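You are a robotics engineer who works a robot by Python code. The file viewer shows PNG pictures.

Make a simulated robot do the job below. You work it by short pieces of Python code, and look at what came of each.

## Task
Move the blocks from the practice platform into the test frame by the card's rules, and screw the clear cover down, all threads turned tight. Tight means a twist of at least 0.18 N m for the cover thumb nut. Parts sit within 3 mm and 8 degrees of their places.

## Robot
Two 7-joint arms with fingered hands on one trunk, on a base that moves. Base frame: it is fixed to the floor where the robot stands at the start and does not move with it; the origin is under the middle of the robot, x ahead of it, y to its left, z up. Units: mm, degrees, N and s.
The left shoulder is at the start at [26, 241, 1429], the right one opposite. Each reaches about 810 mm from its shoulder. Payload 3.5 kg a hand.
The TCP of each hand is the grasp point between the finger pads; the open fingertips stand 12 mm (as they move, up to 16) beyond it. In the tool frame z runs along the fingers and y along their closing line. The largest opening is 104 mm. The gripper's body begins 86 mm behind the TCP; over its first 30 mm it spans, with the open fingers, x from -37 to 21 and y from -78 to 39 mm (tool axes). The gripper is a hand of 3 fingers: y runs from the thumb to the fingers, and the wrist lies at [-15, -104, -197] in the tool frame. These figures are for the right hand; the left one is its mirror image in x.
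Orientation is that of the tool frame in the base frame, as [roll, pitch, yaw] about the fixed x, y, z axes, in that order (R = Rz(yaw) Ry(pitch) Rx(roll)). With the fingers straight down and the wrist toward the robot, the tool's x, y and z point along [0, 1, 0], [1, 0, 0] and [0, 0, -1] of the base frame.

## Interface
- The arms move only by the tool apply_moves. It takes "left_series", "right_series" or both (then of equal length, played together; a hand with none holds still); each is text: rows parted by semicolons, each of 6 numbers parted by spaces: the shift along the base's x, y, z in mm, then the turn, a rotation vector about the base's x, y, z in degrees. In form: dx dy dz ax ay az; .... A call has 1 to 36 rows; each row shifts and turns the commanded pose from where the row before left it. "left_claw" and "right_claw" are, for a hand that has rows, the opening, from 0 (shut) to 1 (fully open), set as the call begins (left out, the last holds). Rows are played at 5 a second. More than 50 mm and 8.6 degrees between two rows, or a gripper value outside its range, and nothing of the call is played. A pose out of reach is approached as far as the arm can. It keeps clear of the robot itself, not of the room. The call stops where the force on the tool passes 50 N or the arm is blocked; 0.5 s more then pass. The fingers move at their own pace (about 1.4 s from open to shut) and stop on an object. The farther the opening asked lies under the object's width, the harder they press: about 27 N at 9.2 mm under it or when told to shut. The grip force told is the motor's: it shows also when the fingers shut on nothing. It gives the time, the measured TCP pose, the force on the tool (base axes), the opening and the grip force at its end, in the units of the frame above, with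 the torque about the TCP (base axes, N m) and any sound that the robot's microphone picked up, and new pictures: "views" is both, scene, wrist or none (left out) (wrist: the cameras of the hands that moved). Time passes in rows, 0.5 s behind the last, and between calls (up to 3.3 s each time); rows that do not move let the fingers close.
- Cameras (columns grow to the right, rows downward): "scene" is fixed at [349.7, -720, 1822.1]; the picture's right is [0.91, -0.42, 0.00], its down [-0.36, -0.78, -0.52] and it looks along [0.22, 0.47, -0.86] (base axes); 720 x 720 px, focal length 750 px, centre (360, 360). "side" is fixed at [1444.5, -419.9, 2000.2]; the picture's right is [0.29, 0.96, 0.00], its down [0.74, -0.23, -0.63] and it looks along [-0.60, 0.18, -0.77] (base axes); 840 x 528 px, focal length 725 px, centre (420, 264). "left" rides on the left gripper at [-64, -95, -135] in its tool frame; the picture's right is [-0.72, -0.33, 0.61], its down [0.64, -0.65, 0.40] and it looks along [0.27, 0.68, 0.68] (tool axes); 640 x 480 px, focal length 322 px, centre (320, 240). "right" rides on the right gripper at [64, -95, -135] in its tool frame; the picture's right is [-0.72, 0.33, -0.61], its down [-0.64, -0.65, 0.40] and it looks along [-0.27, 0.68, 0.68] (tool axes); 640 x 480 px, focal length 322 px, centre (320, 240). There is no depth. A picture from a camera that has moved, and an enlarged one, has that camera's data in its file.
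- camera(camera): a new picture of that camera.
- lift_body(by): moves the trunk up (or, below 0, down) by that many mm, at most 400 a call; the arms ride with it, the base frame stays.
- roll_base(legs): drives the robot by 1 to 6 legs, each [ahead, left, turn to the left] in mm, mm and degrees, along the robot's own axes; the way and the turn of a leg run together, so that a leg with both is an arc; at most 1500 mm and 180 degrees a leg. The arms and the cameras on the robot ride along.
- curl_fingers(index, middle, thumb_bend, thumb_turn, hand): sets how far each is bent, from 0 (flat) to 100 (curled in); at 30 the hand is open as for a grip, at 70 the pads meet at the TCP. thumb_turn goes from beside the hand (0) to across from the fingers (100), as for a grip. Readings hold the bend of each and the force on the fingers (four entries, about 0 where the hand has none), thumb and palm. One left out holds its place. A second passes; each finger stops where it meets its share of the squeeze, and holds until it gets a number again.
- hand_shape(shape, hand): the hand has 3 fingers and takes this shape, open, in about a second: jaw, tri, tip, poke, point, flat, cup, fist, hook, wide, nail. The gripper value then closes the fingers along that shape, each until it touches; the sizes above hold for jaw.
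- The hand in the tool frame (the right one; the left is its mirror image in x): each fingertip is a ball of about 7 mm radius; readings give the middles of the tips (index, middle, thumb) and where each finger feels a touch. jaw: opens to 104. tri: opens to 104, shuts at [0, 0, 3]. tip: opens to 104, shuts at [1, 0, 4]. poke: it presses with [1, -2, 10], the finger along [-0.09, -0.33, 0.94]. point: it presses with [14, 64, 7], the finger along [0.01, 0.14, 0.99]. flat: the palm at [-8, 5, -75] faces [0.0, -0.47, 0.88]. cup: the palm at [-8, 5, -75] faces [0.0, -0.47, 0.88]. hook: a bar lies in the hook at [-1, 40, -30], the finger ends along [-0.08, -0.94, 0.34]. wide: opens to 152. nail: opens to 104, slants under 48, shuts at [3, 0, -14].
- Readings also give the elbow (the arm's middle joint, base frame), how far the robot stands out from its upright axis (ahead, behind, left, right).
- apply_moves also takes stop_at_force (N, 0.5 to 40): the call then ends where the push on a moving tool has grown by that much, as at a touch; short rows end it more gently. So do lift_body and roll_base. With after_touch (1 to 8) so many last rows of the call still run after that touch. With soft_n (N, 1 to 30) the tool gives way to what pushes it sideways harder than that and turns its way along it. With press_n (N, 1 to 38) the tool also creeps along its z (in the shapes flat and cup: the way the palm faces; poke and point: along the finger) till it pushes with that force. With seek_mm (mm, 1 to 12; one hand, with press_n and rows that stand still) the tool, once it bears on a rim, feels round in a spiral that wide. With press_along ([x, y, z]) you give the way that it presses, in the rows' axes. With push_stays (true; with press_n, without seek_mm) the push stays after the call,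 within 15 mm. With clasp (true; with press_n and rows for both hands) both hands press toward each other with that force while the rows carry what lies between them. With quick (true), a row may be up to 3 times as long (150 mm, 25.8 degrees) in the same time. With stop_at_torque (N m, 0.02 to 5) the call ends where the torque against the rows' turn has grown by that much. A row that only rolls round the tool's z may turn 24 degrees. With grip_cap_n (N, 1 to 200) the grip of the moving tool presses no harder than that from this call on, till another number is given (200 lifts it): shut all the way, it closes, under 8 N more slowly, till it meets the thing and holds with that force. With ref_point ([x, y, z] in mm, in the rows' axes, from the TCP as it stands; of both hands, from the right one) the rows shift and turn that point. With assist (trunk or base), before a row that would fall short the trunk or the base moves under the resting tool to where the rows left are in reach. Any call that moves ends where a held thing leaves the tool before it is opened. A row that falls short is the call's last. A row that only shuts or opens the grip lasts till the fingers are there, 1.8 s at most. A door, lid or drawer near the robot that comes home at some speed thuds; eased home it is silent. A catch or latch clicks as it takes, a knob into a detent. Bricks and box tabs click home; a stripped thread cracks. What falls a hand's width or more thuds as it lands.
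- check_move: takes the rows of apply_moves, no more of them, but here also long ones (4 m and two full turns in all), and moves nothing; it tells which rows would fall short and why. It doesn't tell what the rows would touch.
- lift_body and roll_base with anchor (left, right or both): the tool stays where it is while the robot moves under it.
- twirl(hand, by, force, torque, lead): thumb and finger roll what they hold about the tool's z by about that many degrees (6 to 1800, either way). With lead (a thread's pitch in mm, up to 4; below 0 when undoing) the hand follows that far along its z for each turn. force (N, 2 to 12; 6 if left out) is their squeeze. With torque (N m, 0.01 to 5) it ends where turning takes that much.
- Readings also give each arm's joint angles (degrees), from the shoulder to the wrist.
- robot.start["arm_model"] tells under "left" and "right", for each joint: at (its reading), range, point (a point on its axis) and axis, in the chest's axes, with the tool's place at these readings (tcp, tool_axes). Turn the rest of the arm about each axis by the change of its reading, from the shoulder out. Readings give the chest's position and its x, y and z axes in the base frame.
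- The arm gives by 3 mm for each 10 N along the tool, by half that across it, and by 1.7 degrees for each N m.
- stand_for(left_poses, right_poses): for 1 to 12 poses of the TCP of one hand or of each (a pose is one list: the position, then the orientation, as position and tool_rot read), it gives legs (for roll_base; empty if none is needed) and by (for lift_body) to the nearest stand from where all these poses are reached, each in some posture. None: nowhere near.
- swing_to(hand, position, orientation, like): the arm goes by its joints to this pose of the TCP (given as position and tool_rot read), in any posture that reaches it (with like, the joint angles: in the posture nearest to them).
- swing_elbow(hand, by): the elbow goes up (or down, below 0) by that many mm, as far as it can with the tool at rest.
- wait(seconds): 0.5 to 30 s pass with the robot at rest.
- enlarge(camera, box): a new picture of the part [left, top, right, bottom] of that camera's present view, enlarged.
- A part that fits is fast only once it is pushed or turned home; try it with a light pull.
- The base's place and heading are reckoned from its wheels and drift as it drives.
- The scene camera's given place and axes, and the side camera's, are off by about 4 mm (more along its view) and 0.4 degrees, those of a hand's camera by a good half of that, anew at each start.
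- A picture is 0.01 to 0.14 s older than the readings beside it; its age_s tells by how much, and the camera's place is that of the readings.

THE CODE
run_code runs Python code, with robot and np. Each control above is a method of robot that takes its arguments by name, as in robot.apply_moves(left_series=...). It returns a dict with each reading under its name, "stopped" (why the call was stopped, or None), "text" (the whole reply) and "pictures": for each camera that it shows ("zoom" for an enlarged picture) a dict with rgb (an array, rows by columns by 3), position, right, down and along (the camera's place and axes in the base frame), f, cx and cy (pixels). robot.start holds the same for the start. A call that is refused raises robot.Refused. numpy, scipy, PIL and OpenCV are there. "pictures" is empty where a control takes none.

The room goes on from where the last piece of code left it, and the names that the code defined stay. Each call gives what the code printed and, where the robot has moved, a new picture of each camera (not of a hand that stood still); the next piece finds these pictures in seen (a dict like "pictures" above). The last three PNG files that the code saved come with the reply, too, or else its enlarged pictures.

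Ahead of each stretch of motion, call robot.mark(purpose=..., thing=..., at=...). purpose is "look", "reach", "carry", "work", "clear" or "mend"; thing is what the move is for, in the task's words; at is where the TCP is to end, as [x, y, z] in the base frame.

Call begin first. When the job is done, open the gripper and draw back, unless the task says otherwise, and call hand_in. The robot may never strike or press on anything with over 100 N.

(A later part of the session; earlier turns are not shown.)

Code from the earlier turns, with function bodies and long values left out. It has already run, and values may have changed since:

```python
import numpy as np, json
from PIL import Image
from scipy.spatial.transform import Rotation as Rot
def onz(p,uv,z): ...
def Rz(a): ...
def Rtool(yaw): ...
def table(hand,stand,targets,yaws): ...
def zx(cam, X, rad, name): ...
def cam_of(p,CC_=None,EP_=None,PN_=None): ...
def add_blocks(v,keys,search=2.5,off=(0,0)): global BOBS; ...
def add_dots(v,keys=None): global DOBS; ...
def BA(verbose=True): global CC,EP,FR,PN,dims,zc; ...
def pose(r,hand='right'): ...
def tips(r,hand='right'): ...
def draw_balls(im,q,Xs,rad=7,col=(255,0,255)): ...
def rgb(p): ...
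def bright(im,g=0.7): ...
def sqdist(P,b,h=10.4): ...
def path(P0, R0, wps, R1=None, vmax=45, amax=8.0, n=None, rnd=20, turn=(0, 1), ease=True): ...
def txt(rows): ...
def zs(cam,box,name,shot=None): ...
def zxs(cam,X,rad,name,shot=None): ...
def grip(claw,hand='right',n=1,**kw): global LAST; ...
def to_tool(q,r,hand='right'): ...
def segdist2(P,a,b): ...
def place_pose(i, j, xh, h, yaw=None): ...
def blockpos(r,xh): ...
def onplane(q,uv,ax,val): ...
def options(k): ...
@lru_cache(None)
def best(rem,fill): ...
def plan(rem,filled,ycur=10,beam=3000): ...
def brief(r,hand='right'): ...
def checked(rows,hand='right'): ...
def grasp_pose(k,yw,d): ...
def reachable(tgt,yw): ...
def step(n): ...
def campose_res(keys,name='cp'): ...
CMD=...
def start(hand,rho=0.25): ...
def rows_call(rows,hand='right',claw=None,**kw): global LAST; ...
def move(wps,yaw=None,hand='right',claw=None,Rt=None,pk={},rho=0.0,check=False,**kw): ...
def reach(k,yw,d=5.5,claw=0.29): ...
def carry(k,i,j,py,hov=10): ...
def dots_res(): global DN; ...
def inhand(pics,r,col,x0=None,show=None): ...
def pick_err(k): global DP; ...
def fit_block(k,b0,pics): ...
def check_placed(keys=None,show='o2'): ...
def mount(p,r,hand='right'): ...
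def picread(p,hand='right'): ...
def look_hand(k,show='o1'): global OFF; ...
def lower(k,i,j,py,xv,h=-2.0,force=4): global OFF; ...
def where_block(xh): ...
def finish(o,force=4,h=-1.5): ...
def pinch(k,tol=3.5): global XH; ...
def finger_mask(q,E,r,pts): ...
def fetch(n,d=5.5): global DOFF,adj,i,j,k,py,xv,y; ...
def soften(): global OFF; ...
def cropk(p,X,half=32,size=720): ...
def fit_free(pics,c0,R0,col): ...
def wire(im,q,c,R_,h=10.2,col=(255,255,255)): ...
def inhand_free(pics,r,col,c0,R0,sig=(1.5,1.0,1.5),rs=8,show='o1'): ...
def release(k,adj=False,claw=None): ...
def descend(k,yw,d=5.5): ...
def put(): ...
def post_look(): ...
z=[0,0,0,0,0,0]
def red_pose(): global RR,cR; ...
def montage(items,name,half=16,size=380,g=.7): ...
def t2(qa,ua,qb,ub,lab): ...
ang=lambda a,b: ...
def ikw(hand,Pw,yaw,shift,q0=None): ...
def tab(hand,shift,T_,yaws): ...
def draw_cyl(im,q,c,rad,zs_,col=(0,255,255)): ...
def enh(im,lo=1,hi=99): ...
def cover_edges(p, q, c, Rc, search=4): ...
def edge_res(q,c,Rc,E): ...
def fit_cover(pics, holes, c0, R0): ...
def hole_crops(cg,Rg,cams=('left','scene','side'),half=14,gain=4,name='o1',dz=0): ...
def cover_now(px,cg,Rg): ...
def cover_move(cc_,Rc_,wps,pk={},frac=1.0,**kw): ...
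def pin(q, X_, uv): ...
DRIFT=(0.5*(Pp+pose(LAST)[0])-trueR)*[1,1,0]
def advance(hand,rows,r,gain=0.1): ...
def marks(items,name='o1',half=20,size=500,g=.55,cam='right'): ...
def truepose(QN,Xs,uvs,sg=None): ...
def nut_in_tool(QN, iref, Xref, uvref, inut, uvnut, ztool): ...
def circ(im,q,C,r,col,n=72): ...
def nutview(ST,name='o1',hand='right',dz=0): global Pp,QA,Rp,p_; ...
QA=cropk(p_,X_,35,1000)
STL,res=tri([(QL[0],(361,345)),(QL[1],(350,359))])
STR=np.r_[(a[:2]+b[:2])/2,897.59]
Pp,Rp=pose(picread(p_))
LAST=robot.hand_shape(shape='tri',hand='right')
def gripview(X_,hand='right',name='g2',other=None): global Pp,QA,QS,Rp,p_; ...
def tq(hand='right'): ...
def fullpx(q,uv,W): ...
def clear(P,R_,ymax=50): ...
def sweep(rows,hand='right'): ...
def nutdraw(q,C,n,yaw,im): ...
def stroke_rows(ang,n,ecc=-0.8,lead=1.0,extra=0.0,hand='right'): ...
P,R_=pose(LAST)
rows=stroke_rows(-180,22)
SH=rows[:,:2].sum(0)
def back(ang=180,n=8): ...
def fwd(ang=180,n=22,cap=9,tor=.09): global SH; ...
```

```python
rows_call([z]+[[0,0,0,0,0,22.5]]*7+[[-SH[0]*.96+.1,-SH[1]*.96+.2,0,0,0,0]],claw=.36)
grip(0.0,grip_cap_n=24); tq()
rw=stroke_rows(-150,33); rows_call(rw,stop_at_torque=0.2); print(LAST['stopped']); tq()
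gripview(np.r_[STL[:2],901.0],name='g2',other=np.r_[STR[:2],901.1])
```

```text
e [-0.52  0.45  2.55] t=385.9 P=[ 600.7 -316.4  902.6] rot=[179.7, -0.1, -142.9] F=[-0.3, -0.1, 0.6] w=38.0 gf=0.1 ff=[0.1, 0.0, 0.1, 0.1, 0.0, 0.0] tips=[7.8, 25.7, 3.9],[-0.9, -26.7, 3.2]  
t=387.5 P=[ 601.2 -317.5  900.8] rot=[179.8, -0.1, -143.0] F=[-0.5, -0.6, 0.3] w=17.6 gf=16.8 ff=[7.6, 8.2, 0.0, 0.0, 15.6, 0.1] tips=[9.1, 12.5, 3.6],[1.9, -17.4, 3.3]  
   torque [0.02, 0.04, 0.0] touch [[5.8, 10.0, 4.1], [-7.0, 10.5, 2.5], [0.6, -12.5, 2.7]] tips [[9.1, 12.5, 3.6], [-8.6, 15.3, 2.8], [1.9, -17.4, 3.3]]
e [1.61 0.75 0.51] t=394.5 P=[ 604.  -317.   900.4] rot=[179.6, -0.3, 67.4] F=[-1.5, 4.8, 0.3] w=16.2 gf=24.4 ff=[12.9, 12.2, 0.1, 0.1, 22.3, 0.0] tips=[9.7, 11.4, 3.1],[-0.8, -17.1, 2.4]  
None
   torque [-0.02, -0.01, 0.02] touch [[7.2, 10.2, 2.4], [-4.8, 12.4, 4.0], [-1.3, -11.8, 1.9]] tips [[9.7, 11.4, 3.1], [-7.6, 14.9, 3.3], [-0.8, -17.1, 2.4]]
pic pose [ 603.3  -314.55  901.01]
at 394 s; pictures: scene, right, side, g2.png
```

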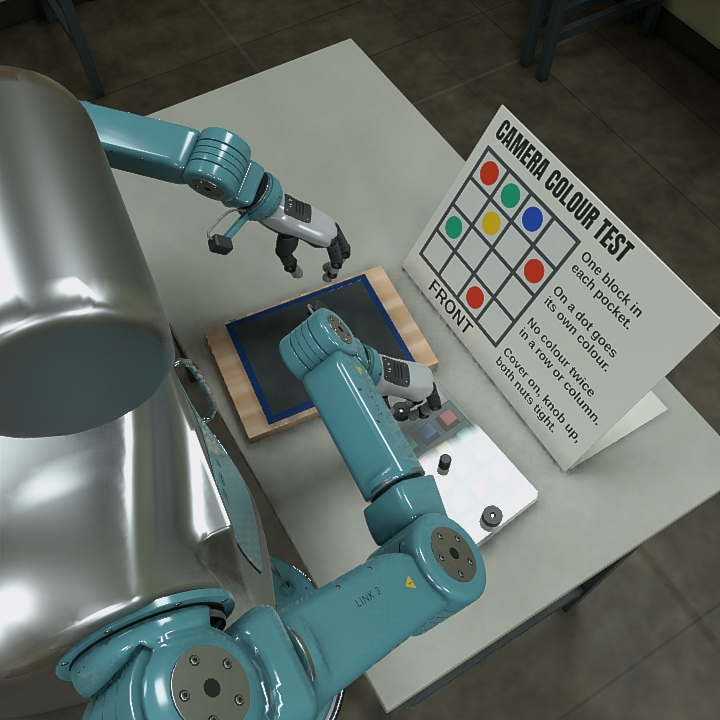

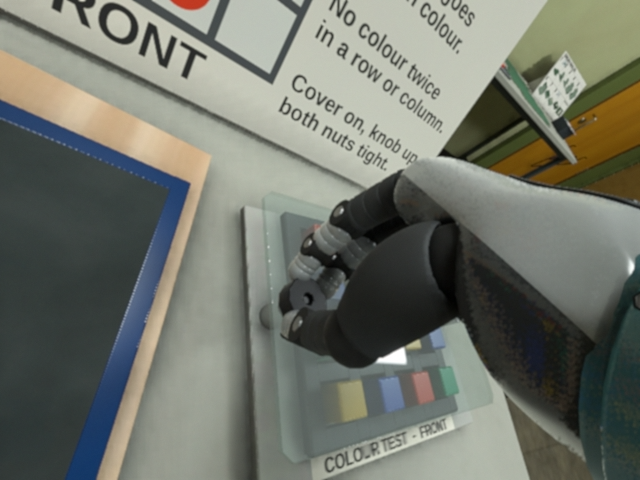

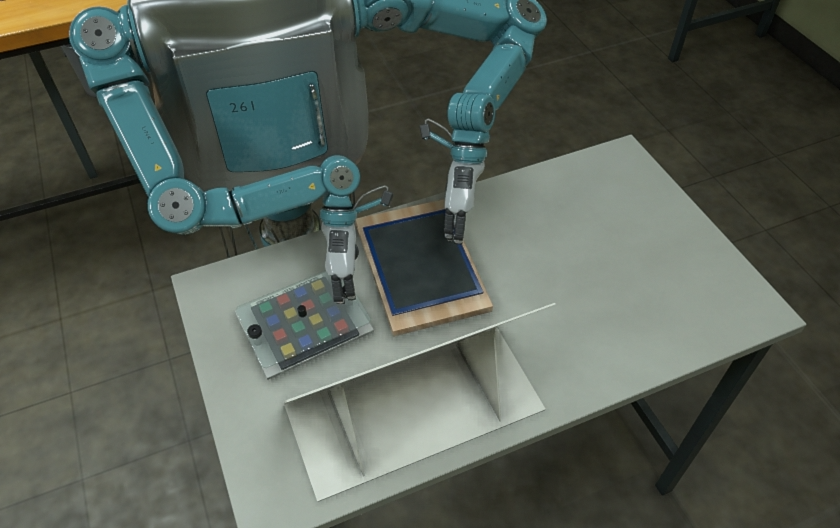

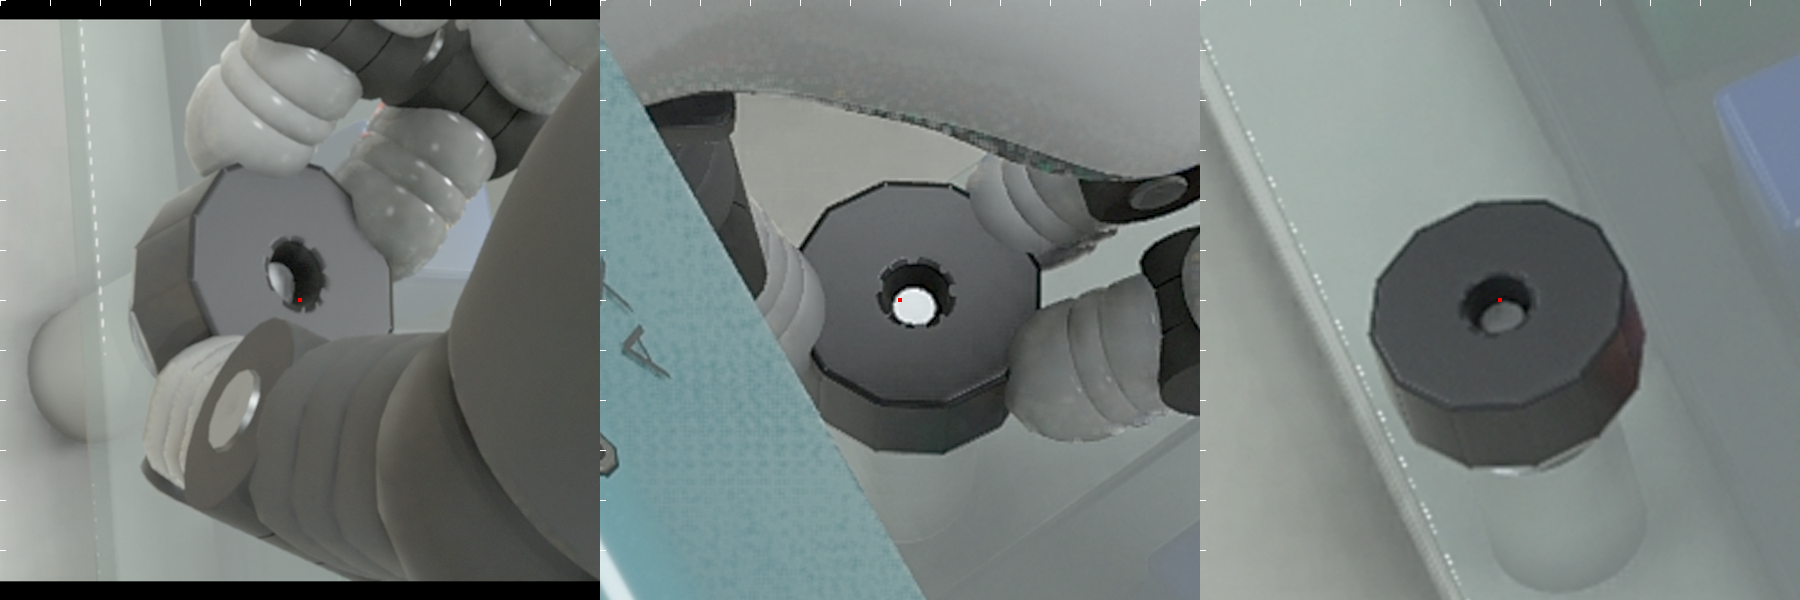

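```python
NW=onz(QS[0],(316,293),900.8); print(NW); STL[:2]=NW[:2]
nt=Rp.T@(onz(QA,(296,273),Pp[2]+0.2)-Pp); print('nut in tool',nt)
R0=CMD['right'][1]; R1=Rz(112.5)@R0
want=np.array([0,-2.3,0]); d=(R0@np.r_[nt[:2]+[0.5,1.5],0])-(R1@np.r_[want[:2]+[0,1.5],0]); print('shift',d)
rows_call([z]+[[0,0,0,0,0,22.5]]*5+[[d[0],d[1],0,0,0,0]],claw=.36); tq()
gripview(np.r_[STL[:2],900.8],name='g2')
```

```text
[ 601.05 -315.29  900.8 ]
nut in tool [-0.66 -1.36 -0.21]
shift [0.07 0.6  0.  ]
e [ 1.78 -0.32  0.36] t=398.1 P=[ 604.4 -317.4  900.3] rot=[179.9, 0.1, -180.0] F=[0.2, -1.0, -0.5] w=39.1 gf=0.1 ff=[0.1, 0.2, 0.0, 0.0, 0.0, 0.0] tips=[8.3, 26.1, 4.1],[0.4, -27.0, 2.4]  
   torque [0.0, 0.0, 0.0] touch None tips [[8.3, 26.1, 4.1], [-8.2, 26.0, 4.2], [0.4, -27.0, 2.4]]
pic pose [ 602.29 -315.11  900.84]
at 398 s; pictures: scene, right, side, g2.png
```

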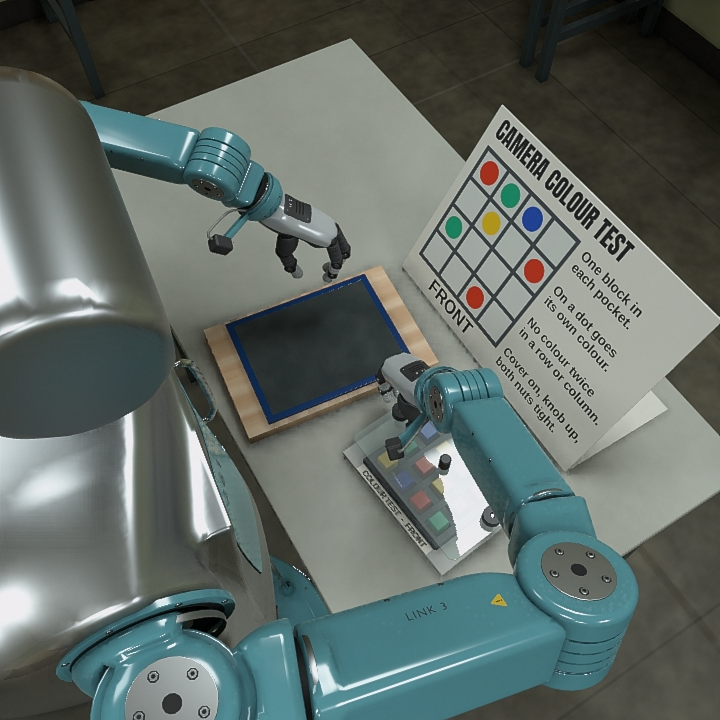

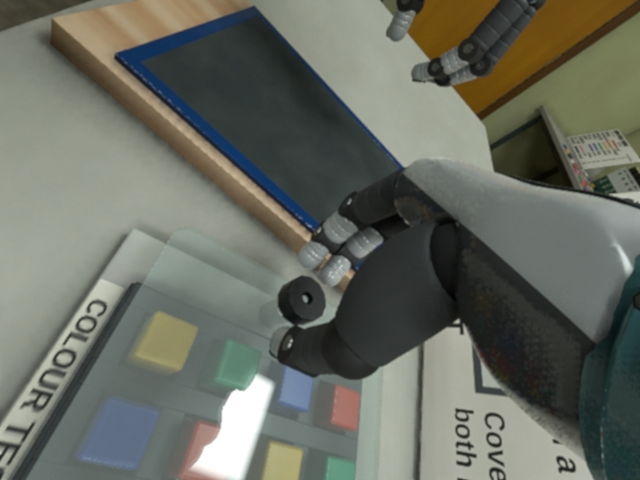

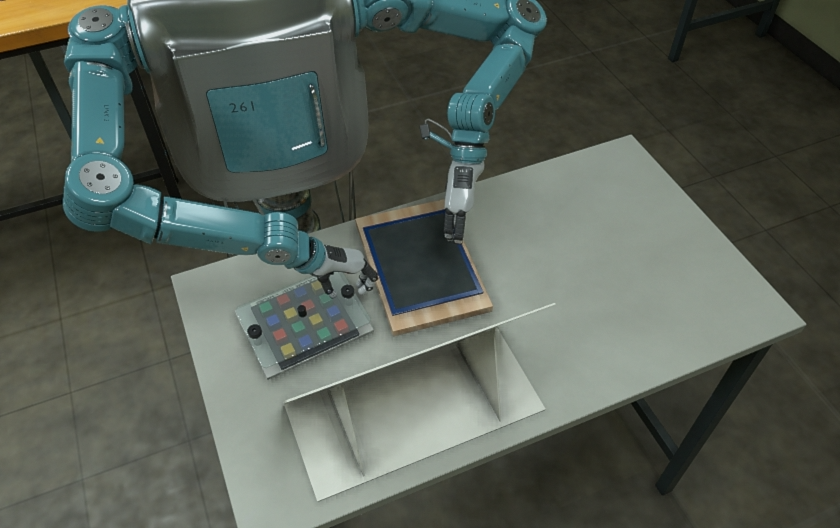

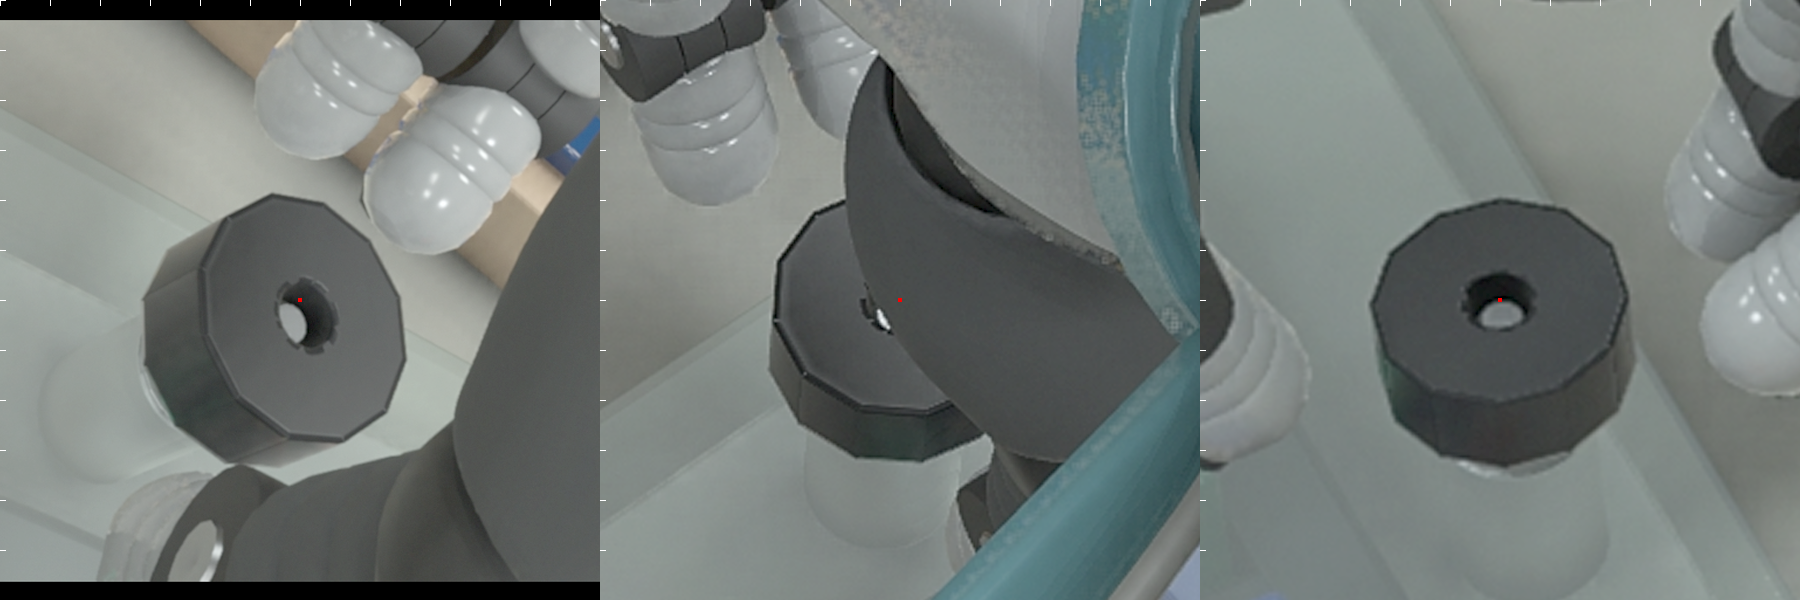

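```python
nt=Rp.T@(onz(QA,(307,315),Pp[2]+0.2)-Pp); print('nut in tool',nt)
grip(0.0,grip_cap_n=24); tq()
rw=stroke_rows(-110,31,ecc=nt[1]+1.5); rows_call(rw,stop_at_torque=0.2); print(LAST['stopped']); tq()
gripview(np.r_[STL[:2],900.8],name='g2',other=np.r_[STR[:2],901.1])
```

```text
nut in tool [-0.03 -1.22 -0.2 ]
t=399.8 P=[ 604.6 -318.1  900.5] rot=[179.9, 0.0, -180.0] F=[-0.7, 0.5, -1.4] w=16.1 gf=23.5 ff=[10.1, 10.3, 0.1, 0.1, 20.8, 0.0] tips=[9.0, 14.5, 3.9],[0.2, -19.2, 3.1]  
   torque [0.04, -0.01, 0.02] touch [[7.4, 10.4, 3.8], [-9.1, 9.6, 3.8], [-0.7, -12.3, 2.9]] tips [[9.0, 14.5, 3.9], [-9.6, 14.4, 3.7], [0.2, -19.2, 3.1]]
e [0.56 0.44 2.33] t=406.3 P=[ 603.1 -316.3  902. ] rot=[179.7, 0.2, 70.2] F=[2.0, 2.9, -0.7] w=15.1 gf=24.3 ff=[11.2, 12.7, 0.0, 0.0, 20.0, 0.0] tips=[9.5, 12.8, 4.0],[0.0, -17.1, 2.6]  
None
   torque [0.02, -0.01, 0.06] touch [[6.4, 9.7, 3.5], [-7.5, 10.3, 3.9], [-1.2, -12.8, 3.6]] tips [[9.5, 12.8, 4.0], [-9.1, 15.3, 3.9], [0.0, -17.1, 2.6]]
pic pose [ 602.93 -314.46  901.14]
at 406 s; pictures: scene, right, side, g2.png
```

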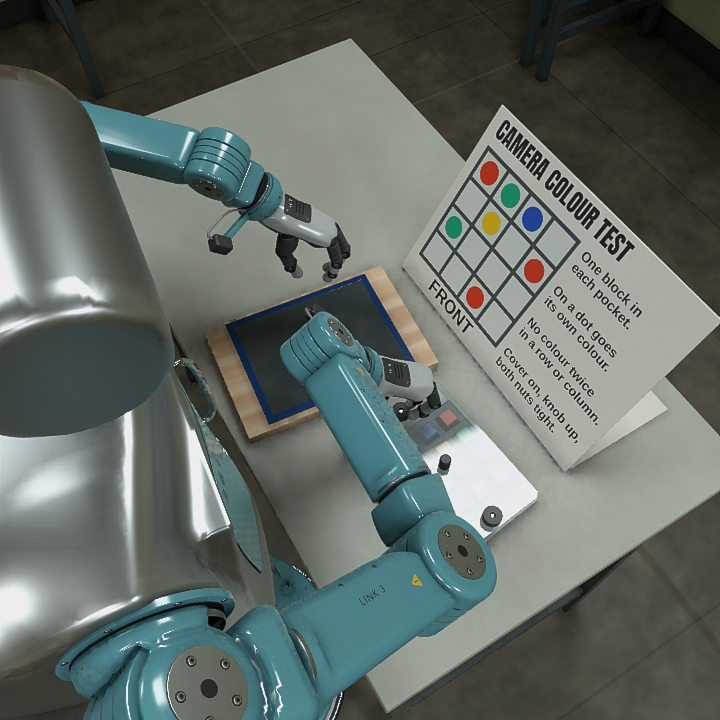

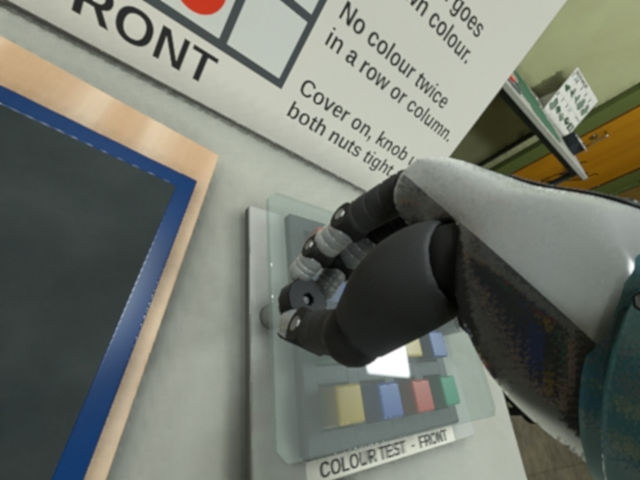

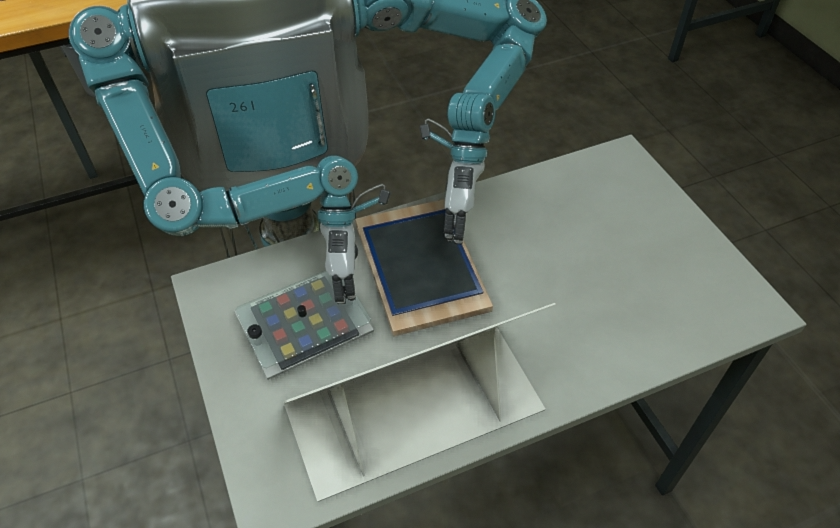

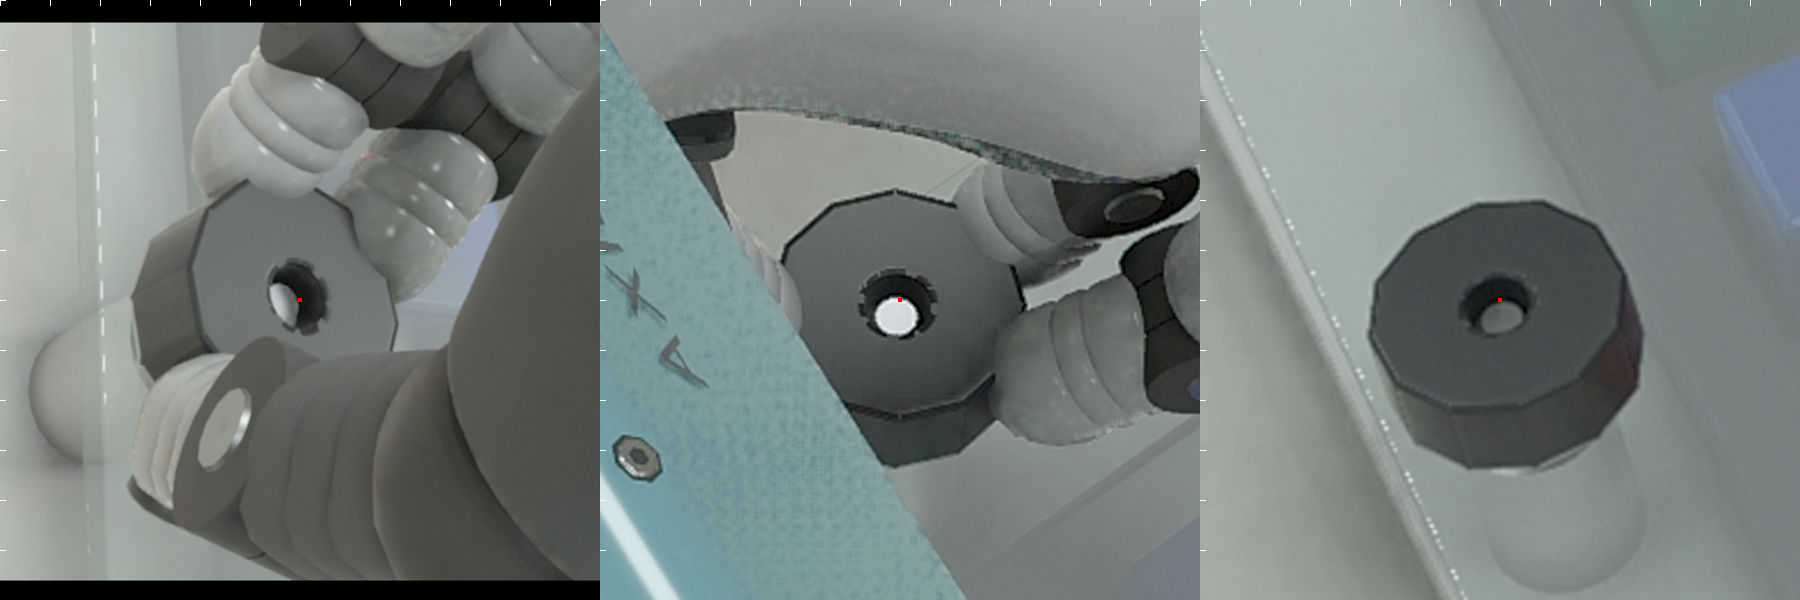

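```python
print([l for l in LAST['text'].split('\n') if 'allow' in l or 'joint angles' in l or 'elbow' in l])
rw=stroke_rows(-30,12,ecc=0.0); rw[:,:2]+=np.array([.3,.5])/12
print(robot.check_move(right_series=txt(np.vstack([rw,[[0,0,0,0,0,-5]]*4])))['text'])
```

```text
['left_joint angles: [-13.8, 68.8, -2.4, 136.4, 45.8, -56.1, 25.5]', 'left_elbow: [254.3, 136.0, 1170.3]', 'right_joint angles: [55.9, -4.5, -90.6, 90.9, 16.7, -106.9, 108.1]', 'right_elbow: [499.8, -573.4, 1104.9]', "right joints allow a turn about the tool's z of: [60.0, -100.0]"]
every row is in reach
right fingertips at the last pose, as now bent (base frame): [[616.0, -326.0, 898.0], [600.0, -334.0, 898.0], [598.0, -301.0, 899.0]]
at 406 s; pictures: scene, side
```

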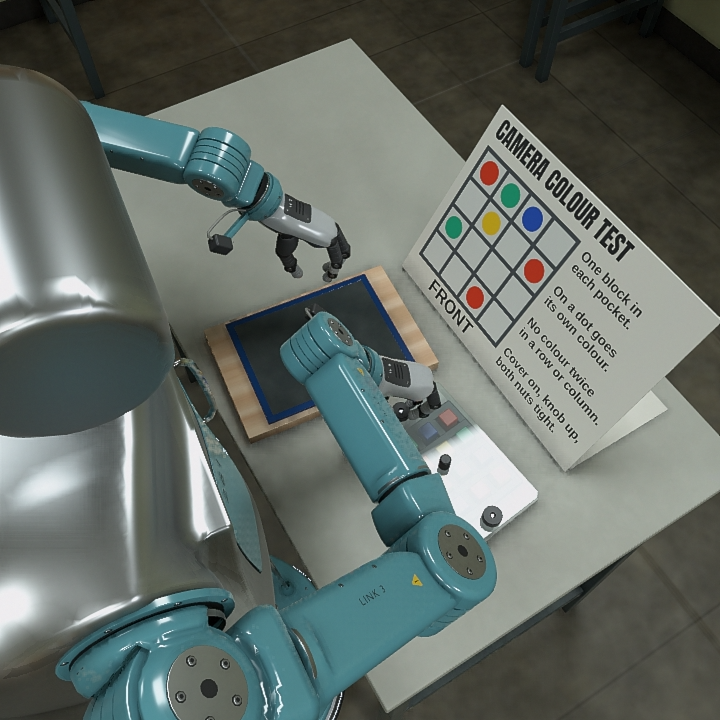

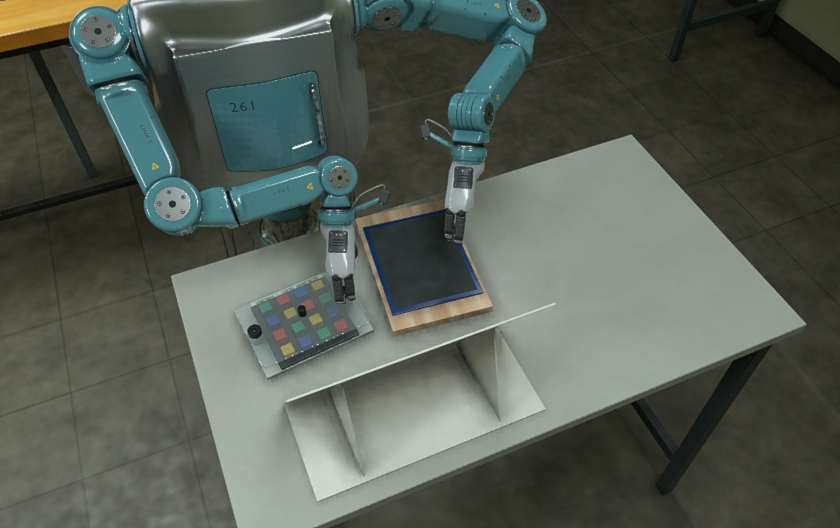

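```python
rw=stroke_rows(-40,16,ecc=0.0); rw[:,:2]+=np.array([.3,.5])/16
rows_call(rw,stop_at_torque=0.2); print(LAST['stopped']); tq()
gripview(np.r_[STL[:2],900.8],name='g2',other=np.r_[STR[:2],901.1])
```

```text
e [ 0.81 -1.01 -0.19] t=411.4 P=[ 603.7 -317.2  899.6] rot=[179.8, 0.2, 30.1] F=[2.4, -1.3, 0.1] w=15.5 gf=23.9 ff=[12.4, 15.1, 0.0, 0.1, 20.0, 0.1] tips=[8.2, 12.1, 2.8],[-0.5, -16.7, 1.0]  
None
   torque [0.0, 0.01, 0.22] touch [[6.4, 9.7, 3.3], [-5.6, 10.7, 4.0], [-0.3, -12.9, 2.7]] tips [[8.2, 12.1, 2.8], [-5.9, 14.9, 4.2], [-0.5, -16.7, 1.0]]
pic pose [ 602.03 -316.46  899.69]
at 411 s; pictures: scene, right, side, g2.png
```

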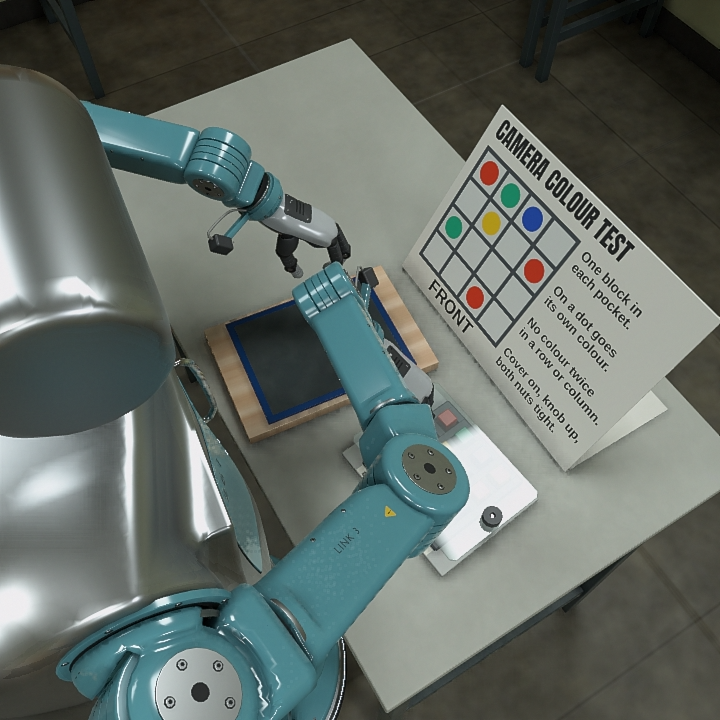

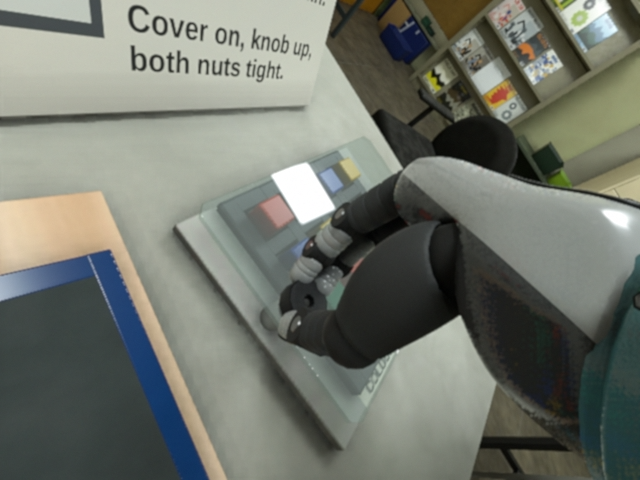

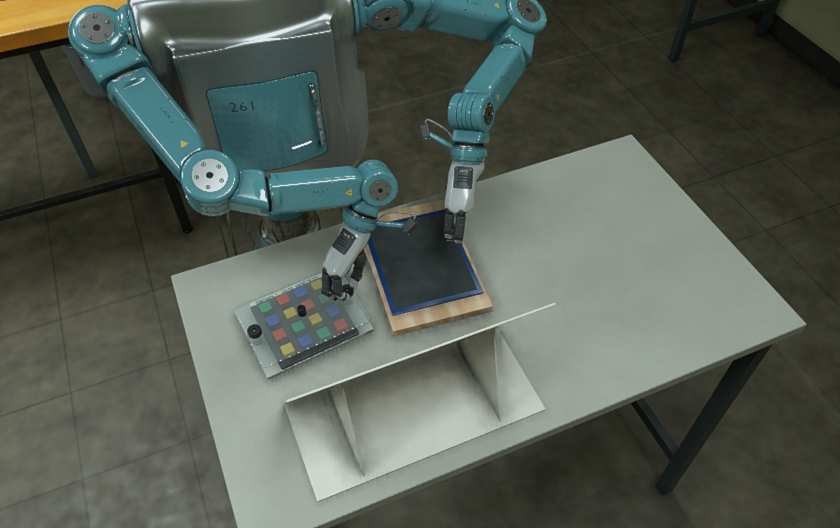

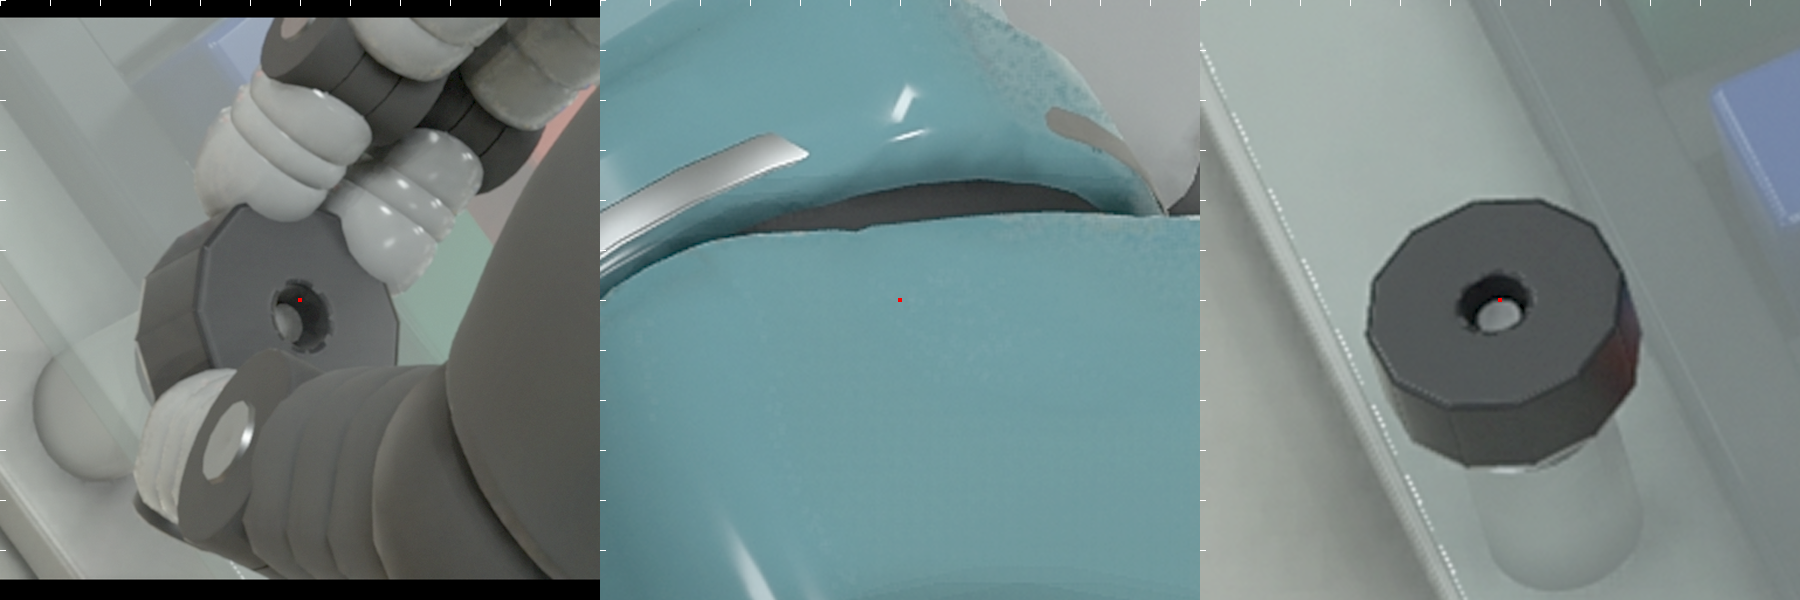

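```python
rw=np.array([[0,0,0,0,0,-1.5]]*6); checked(rw,'right')
rows_call(rw,stop_at_torque=0.07); print(LAST['stopped']); tq()
gripview(np.r_[STL[:2],900.8],name='g2',other=np.r_[STR[:2],901.1])
```

```text
e [ 0.63 -0.91 -0.17] t=412.9 P=[ 603.6 -317.2  899.6] rot=[179.5, 0.3, 21.5] F=[-1.4, -0.8, 0.1] w=16.2 gf=23.7 ff=[18.6, 18.2, 0.0, 0.1, 21.0, 0.0] tips=[9.3, 12.7, 3.5],[1.0, -17.0, 1.1]  
None
   torque [-0.06, 0.03, 0.25] touch [[6.2, 9.6, 2.6], [-6.0, 10.2, 7.0], [0.9, -12.1, 1.4]] tips [[9.3, 12.7, 3.5], [-9.8, 12.7, 3.4], [1.0, -17.0, 1.1]]
pic pose [ 602.65 -317.09  900.61]
at 413 s; pictures: scene, right, side, g2.png
```

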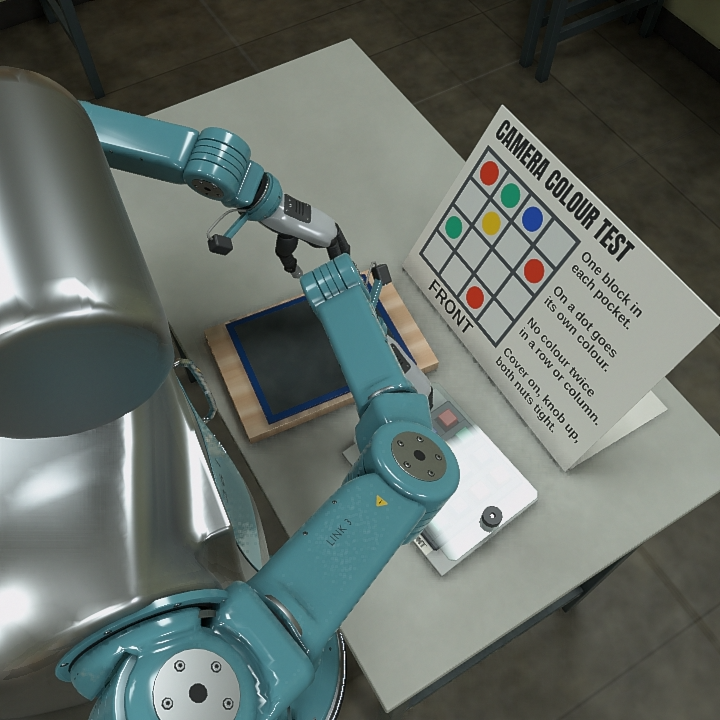

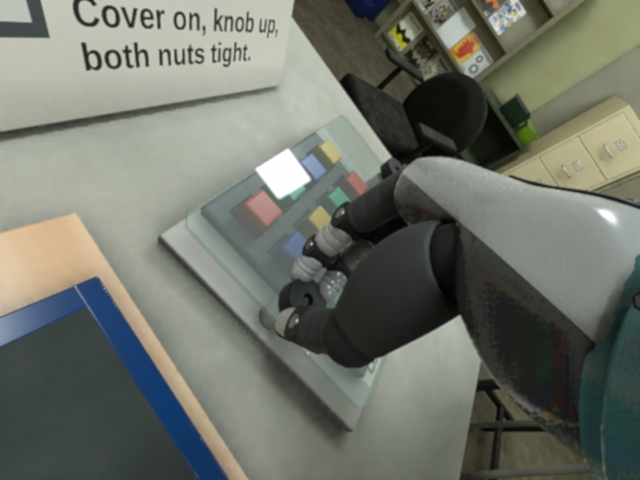

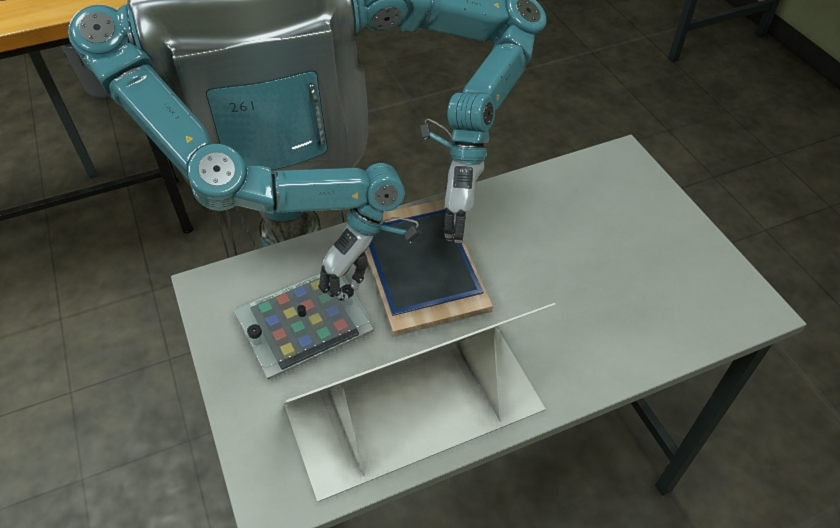

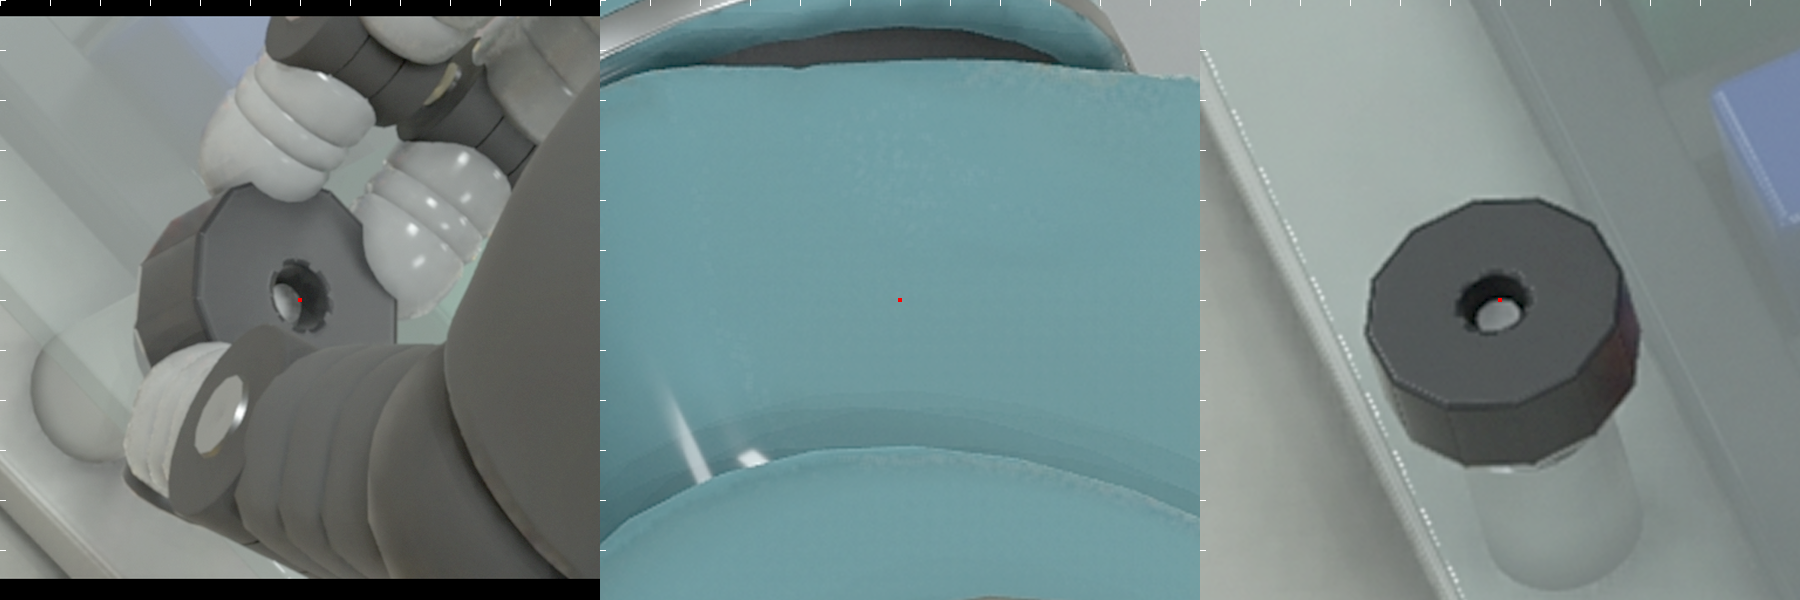

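```python
X_=np.r_[STL[:2],895]
p=zxs('side',X_,36,'nn'); q=cropk(p,X_,36,900); im=bright(q['rgb'],.55).copy()
p2=zxs('right',X_+DRIFT,32,'mk'); q2=cropk(p2,X_+DRIFT,32,900); im2=bright(q2['rgb'],.55).copy()
Image.fromarray(np.hstack([im,im2])).save('g1.png'); QZ=q
pl=zxs('left',X_+DRIFT,36,'lf'); ql=cropk(pl,X_+DRIFT,36,1000); Image.fromarray(bright(ql['rgb'],.55)).save('g3.png')
def ang(vs,c,yaw):
    off=np.array([302,296])-np.array(c); Cn=onz(QA,(302,296),900.8)
    a=[np.degrees(np.arctan2(*(onz(QA,np.array(v)+off,900.8)-Cn)[[1,0]])) for v in vs]
    return np.round(np.array(a)-(-68.5)+yaw,1)
print('yaw -20',ang([(207,207),(189,266),(200,335),(397,324)],(297,296),-19.8))
print('yaw -60',ang([(205,245),(200,311),(399,321)],(302,316),-59.9))
print('yaw -68',ang([(200,232),(199,298),(396,300)],(302,296),-68.5))
```

```text
yaw -20 [ 63.9  94.3 124.2 -85.8]
yaw -60 [  33.5   65.1 -115.1]
yaw -68 [  29.4   59.6 -123.2]
at 413 s; pictures: g1.png, g3.png
```

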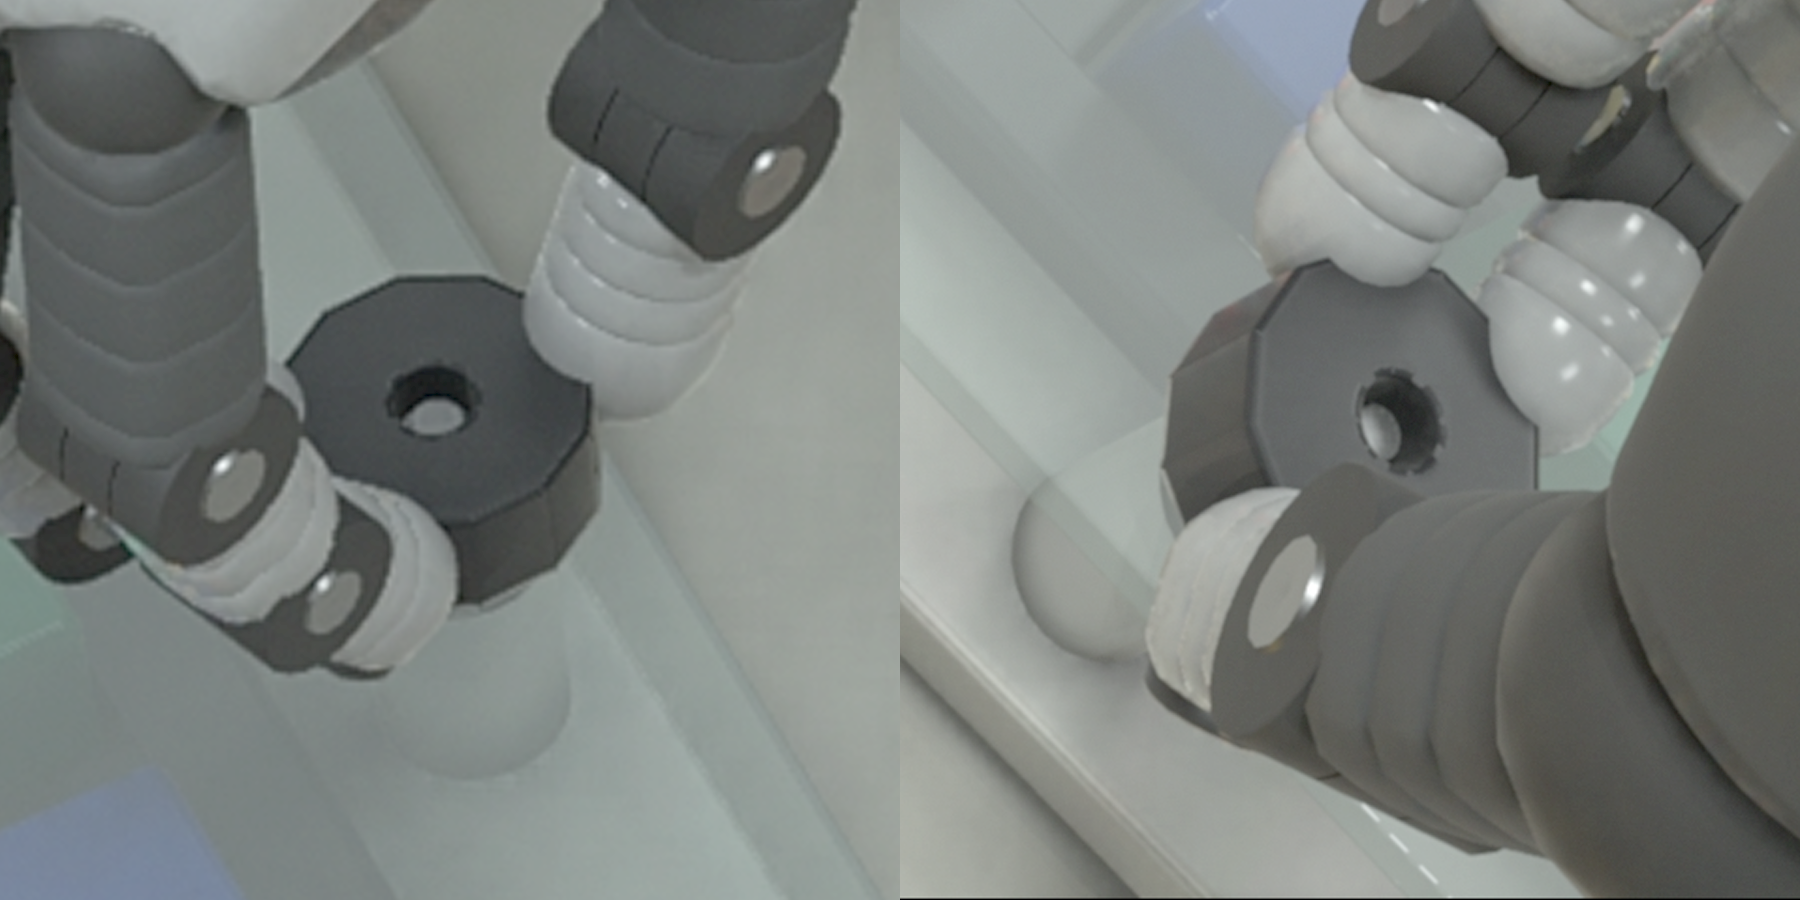

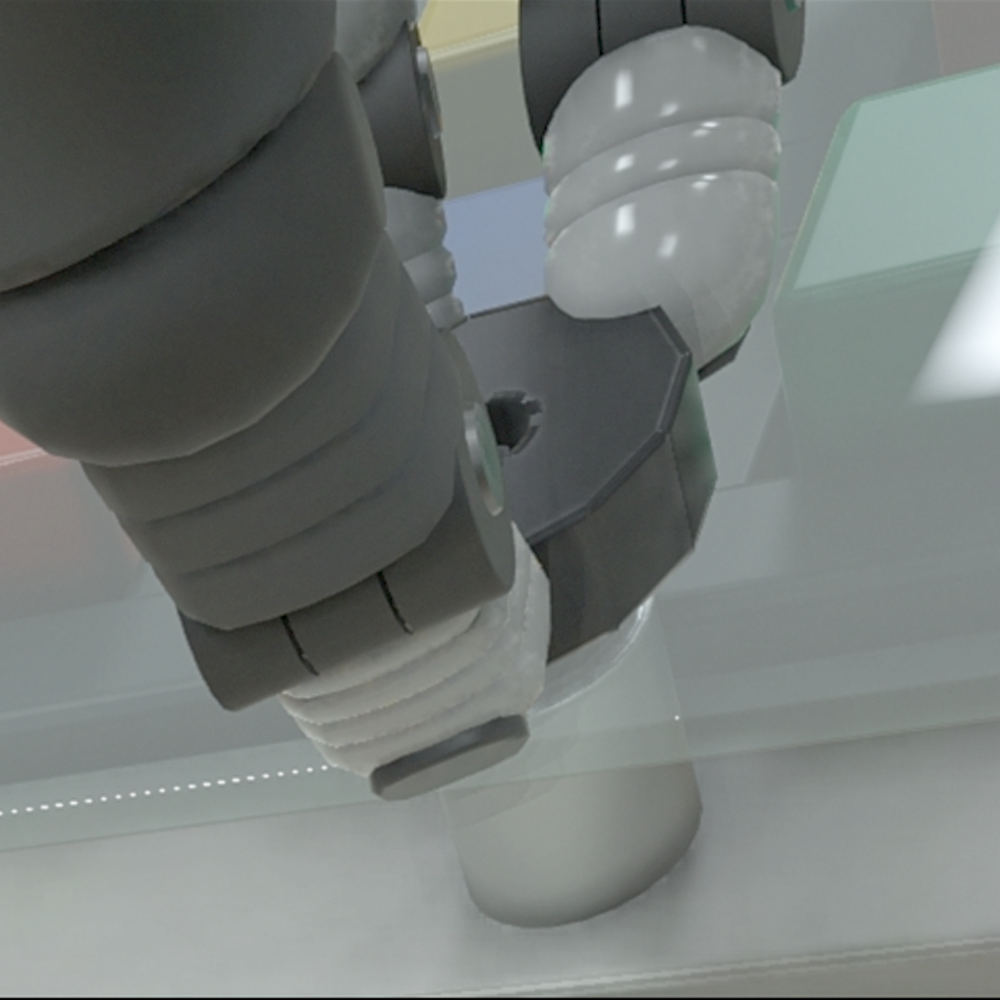

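```python
for k in range(3):
    LAST=robot.wait(seconds=0.5); print(LAST['right_ft_torque'],LAST['right_mean force'],LAST['right_finger forces'],LAST['right_touch'],LAST['right_position'])
```

```text
[-0.07, 0.05, 0.25] [-2.24, 0.48, -0.11] [18.5, 19.1, 0.0, 0.1, 21.9, 0.0] [[5.8, 9.7, 3.0], [-6.6, 10.7, 7.8], [0.7, -11.5, 2.0]] [603.6, -317.2, 899.6]
[-0.09, 0.05, 0.2] [-2.76, 0.78, 0.32] [18.3, 19.9, 0.1, 0.0, 22.0, 0.0] [[5.6, 9.4, 2.6], [-6.3, 10.9, 7.5], [1.1, -12.2, 2.3]] [603.7, -317.2, 899.7]
[-0.09, 0.07, 0.19] [-2.37, 0.64, -0.1] [18.3, 19.8, 0.1, 0.0, 21.9, 0.1] [[5.5, 10.1, 3.5], [-6.4, 11.8, 8.1], [1.0, -11.8, 1.6]] [603.7, -317.2, 899.7]
at 414 s; pictures: scene, side
```

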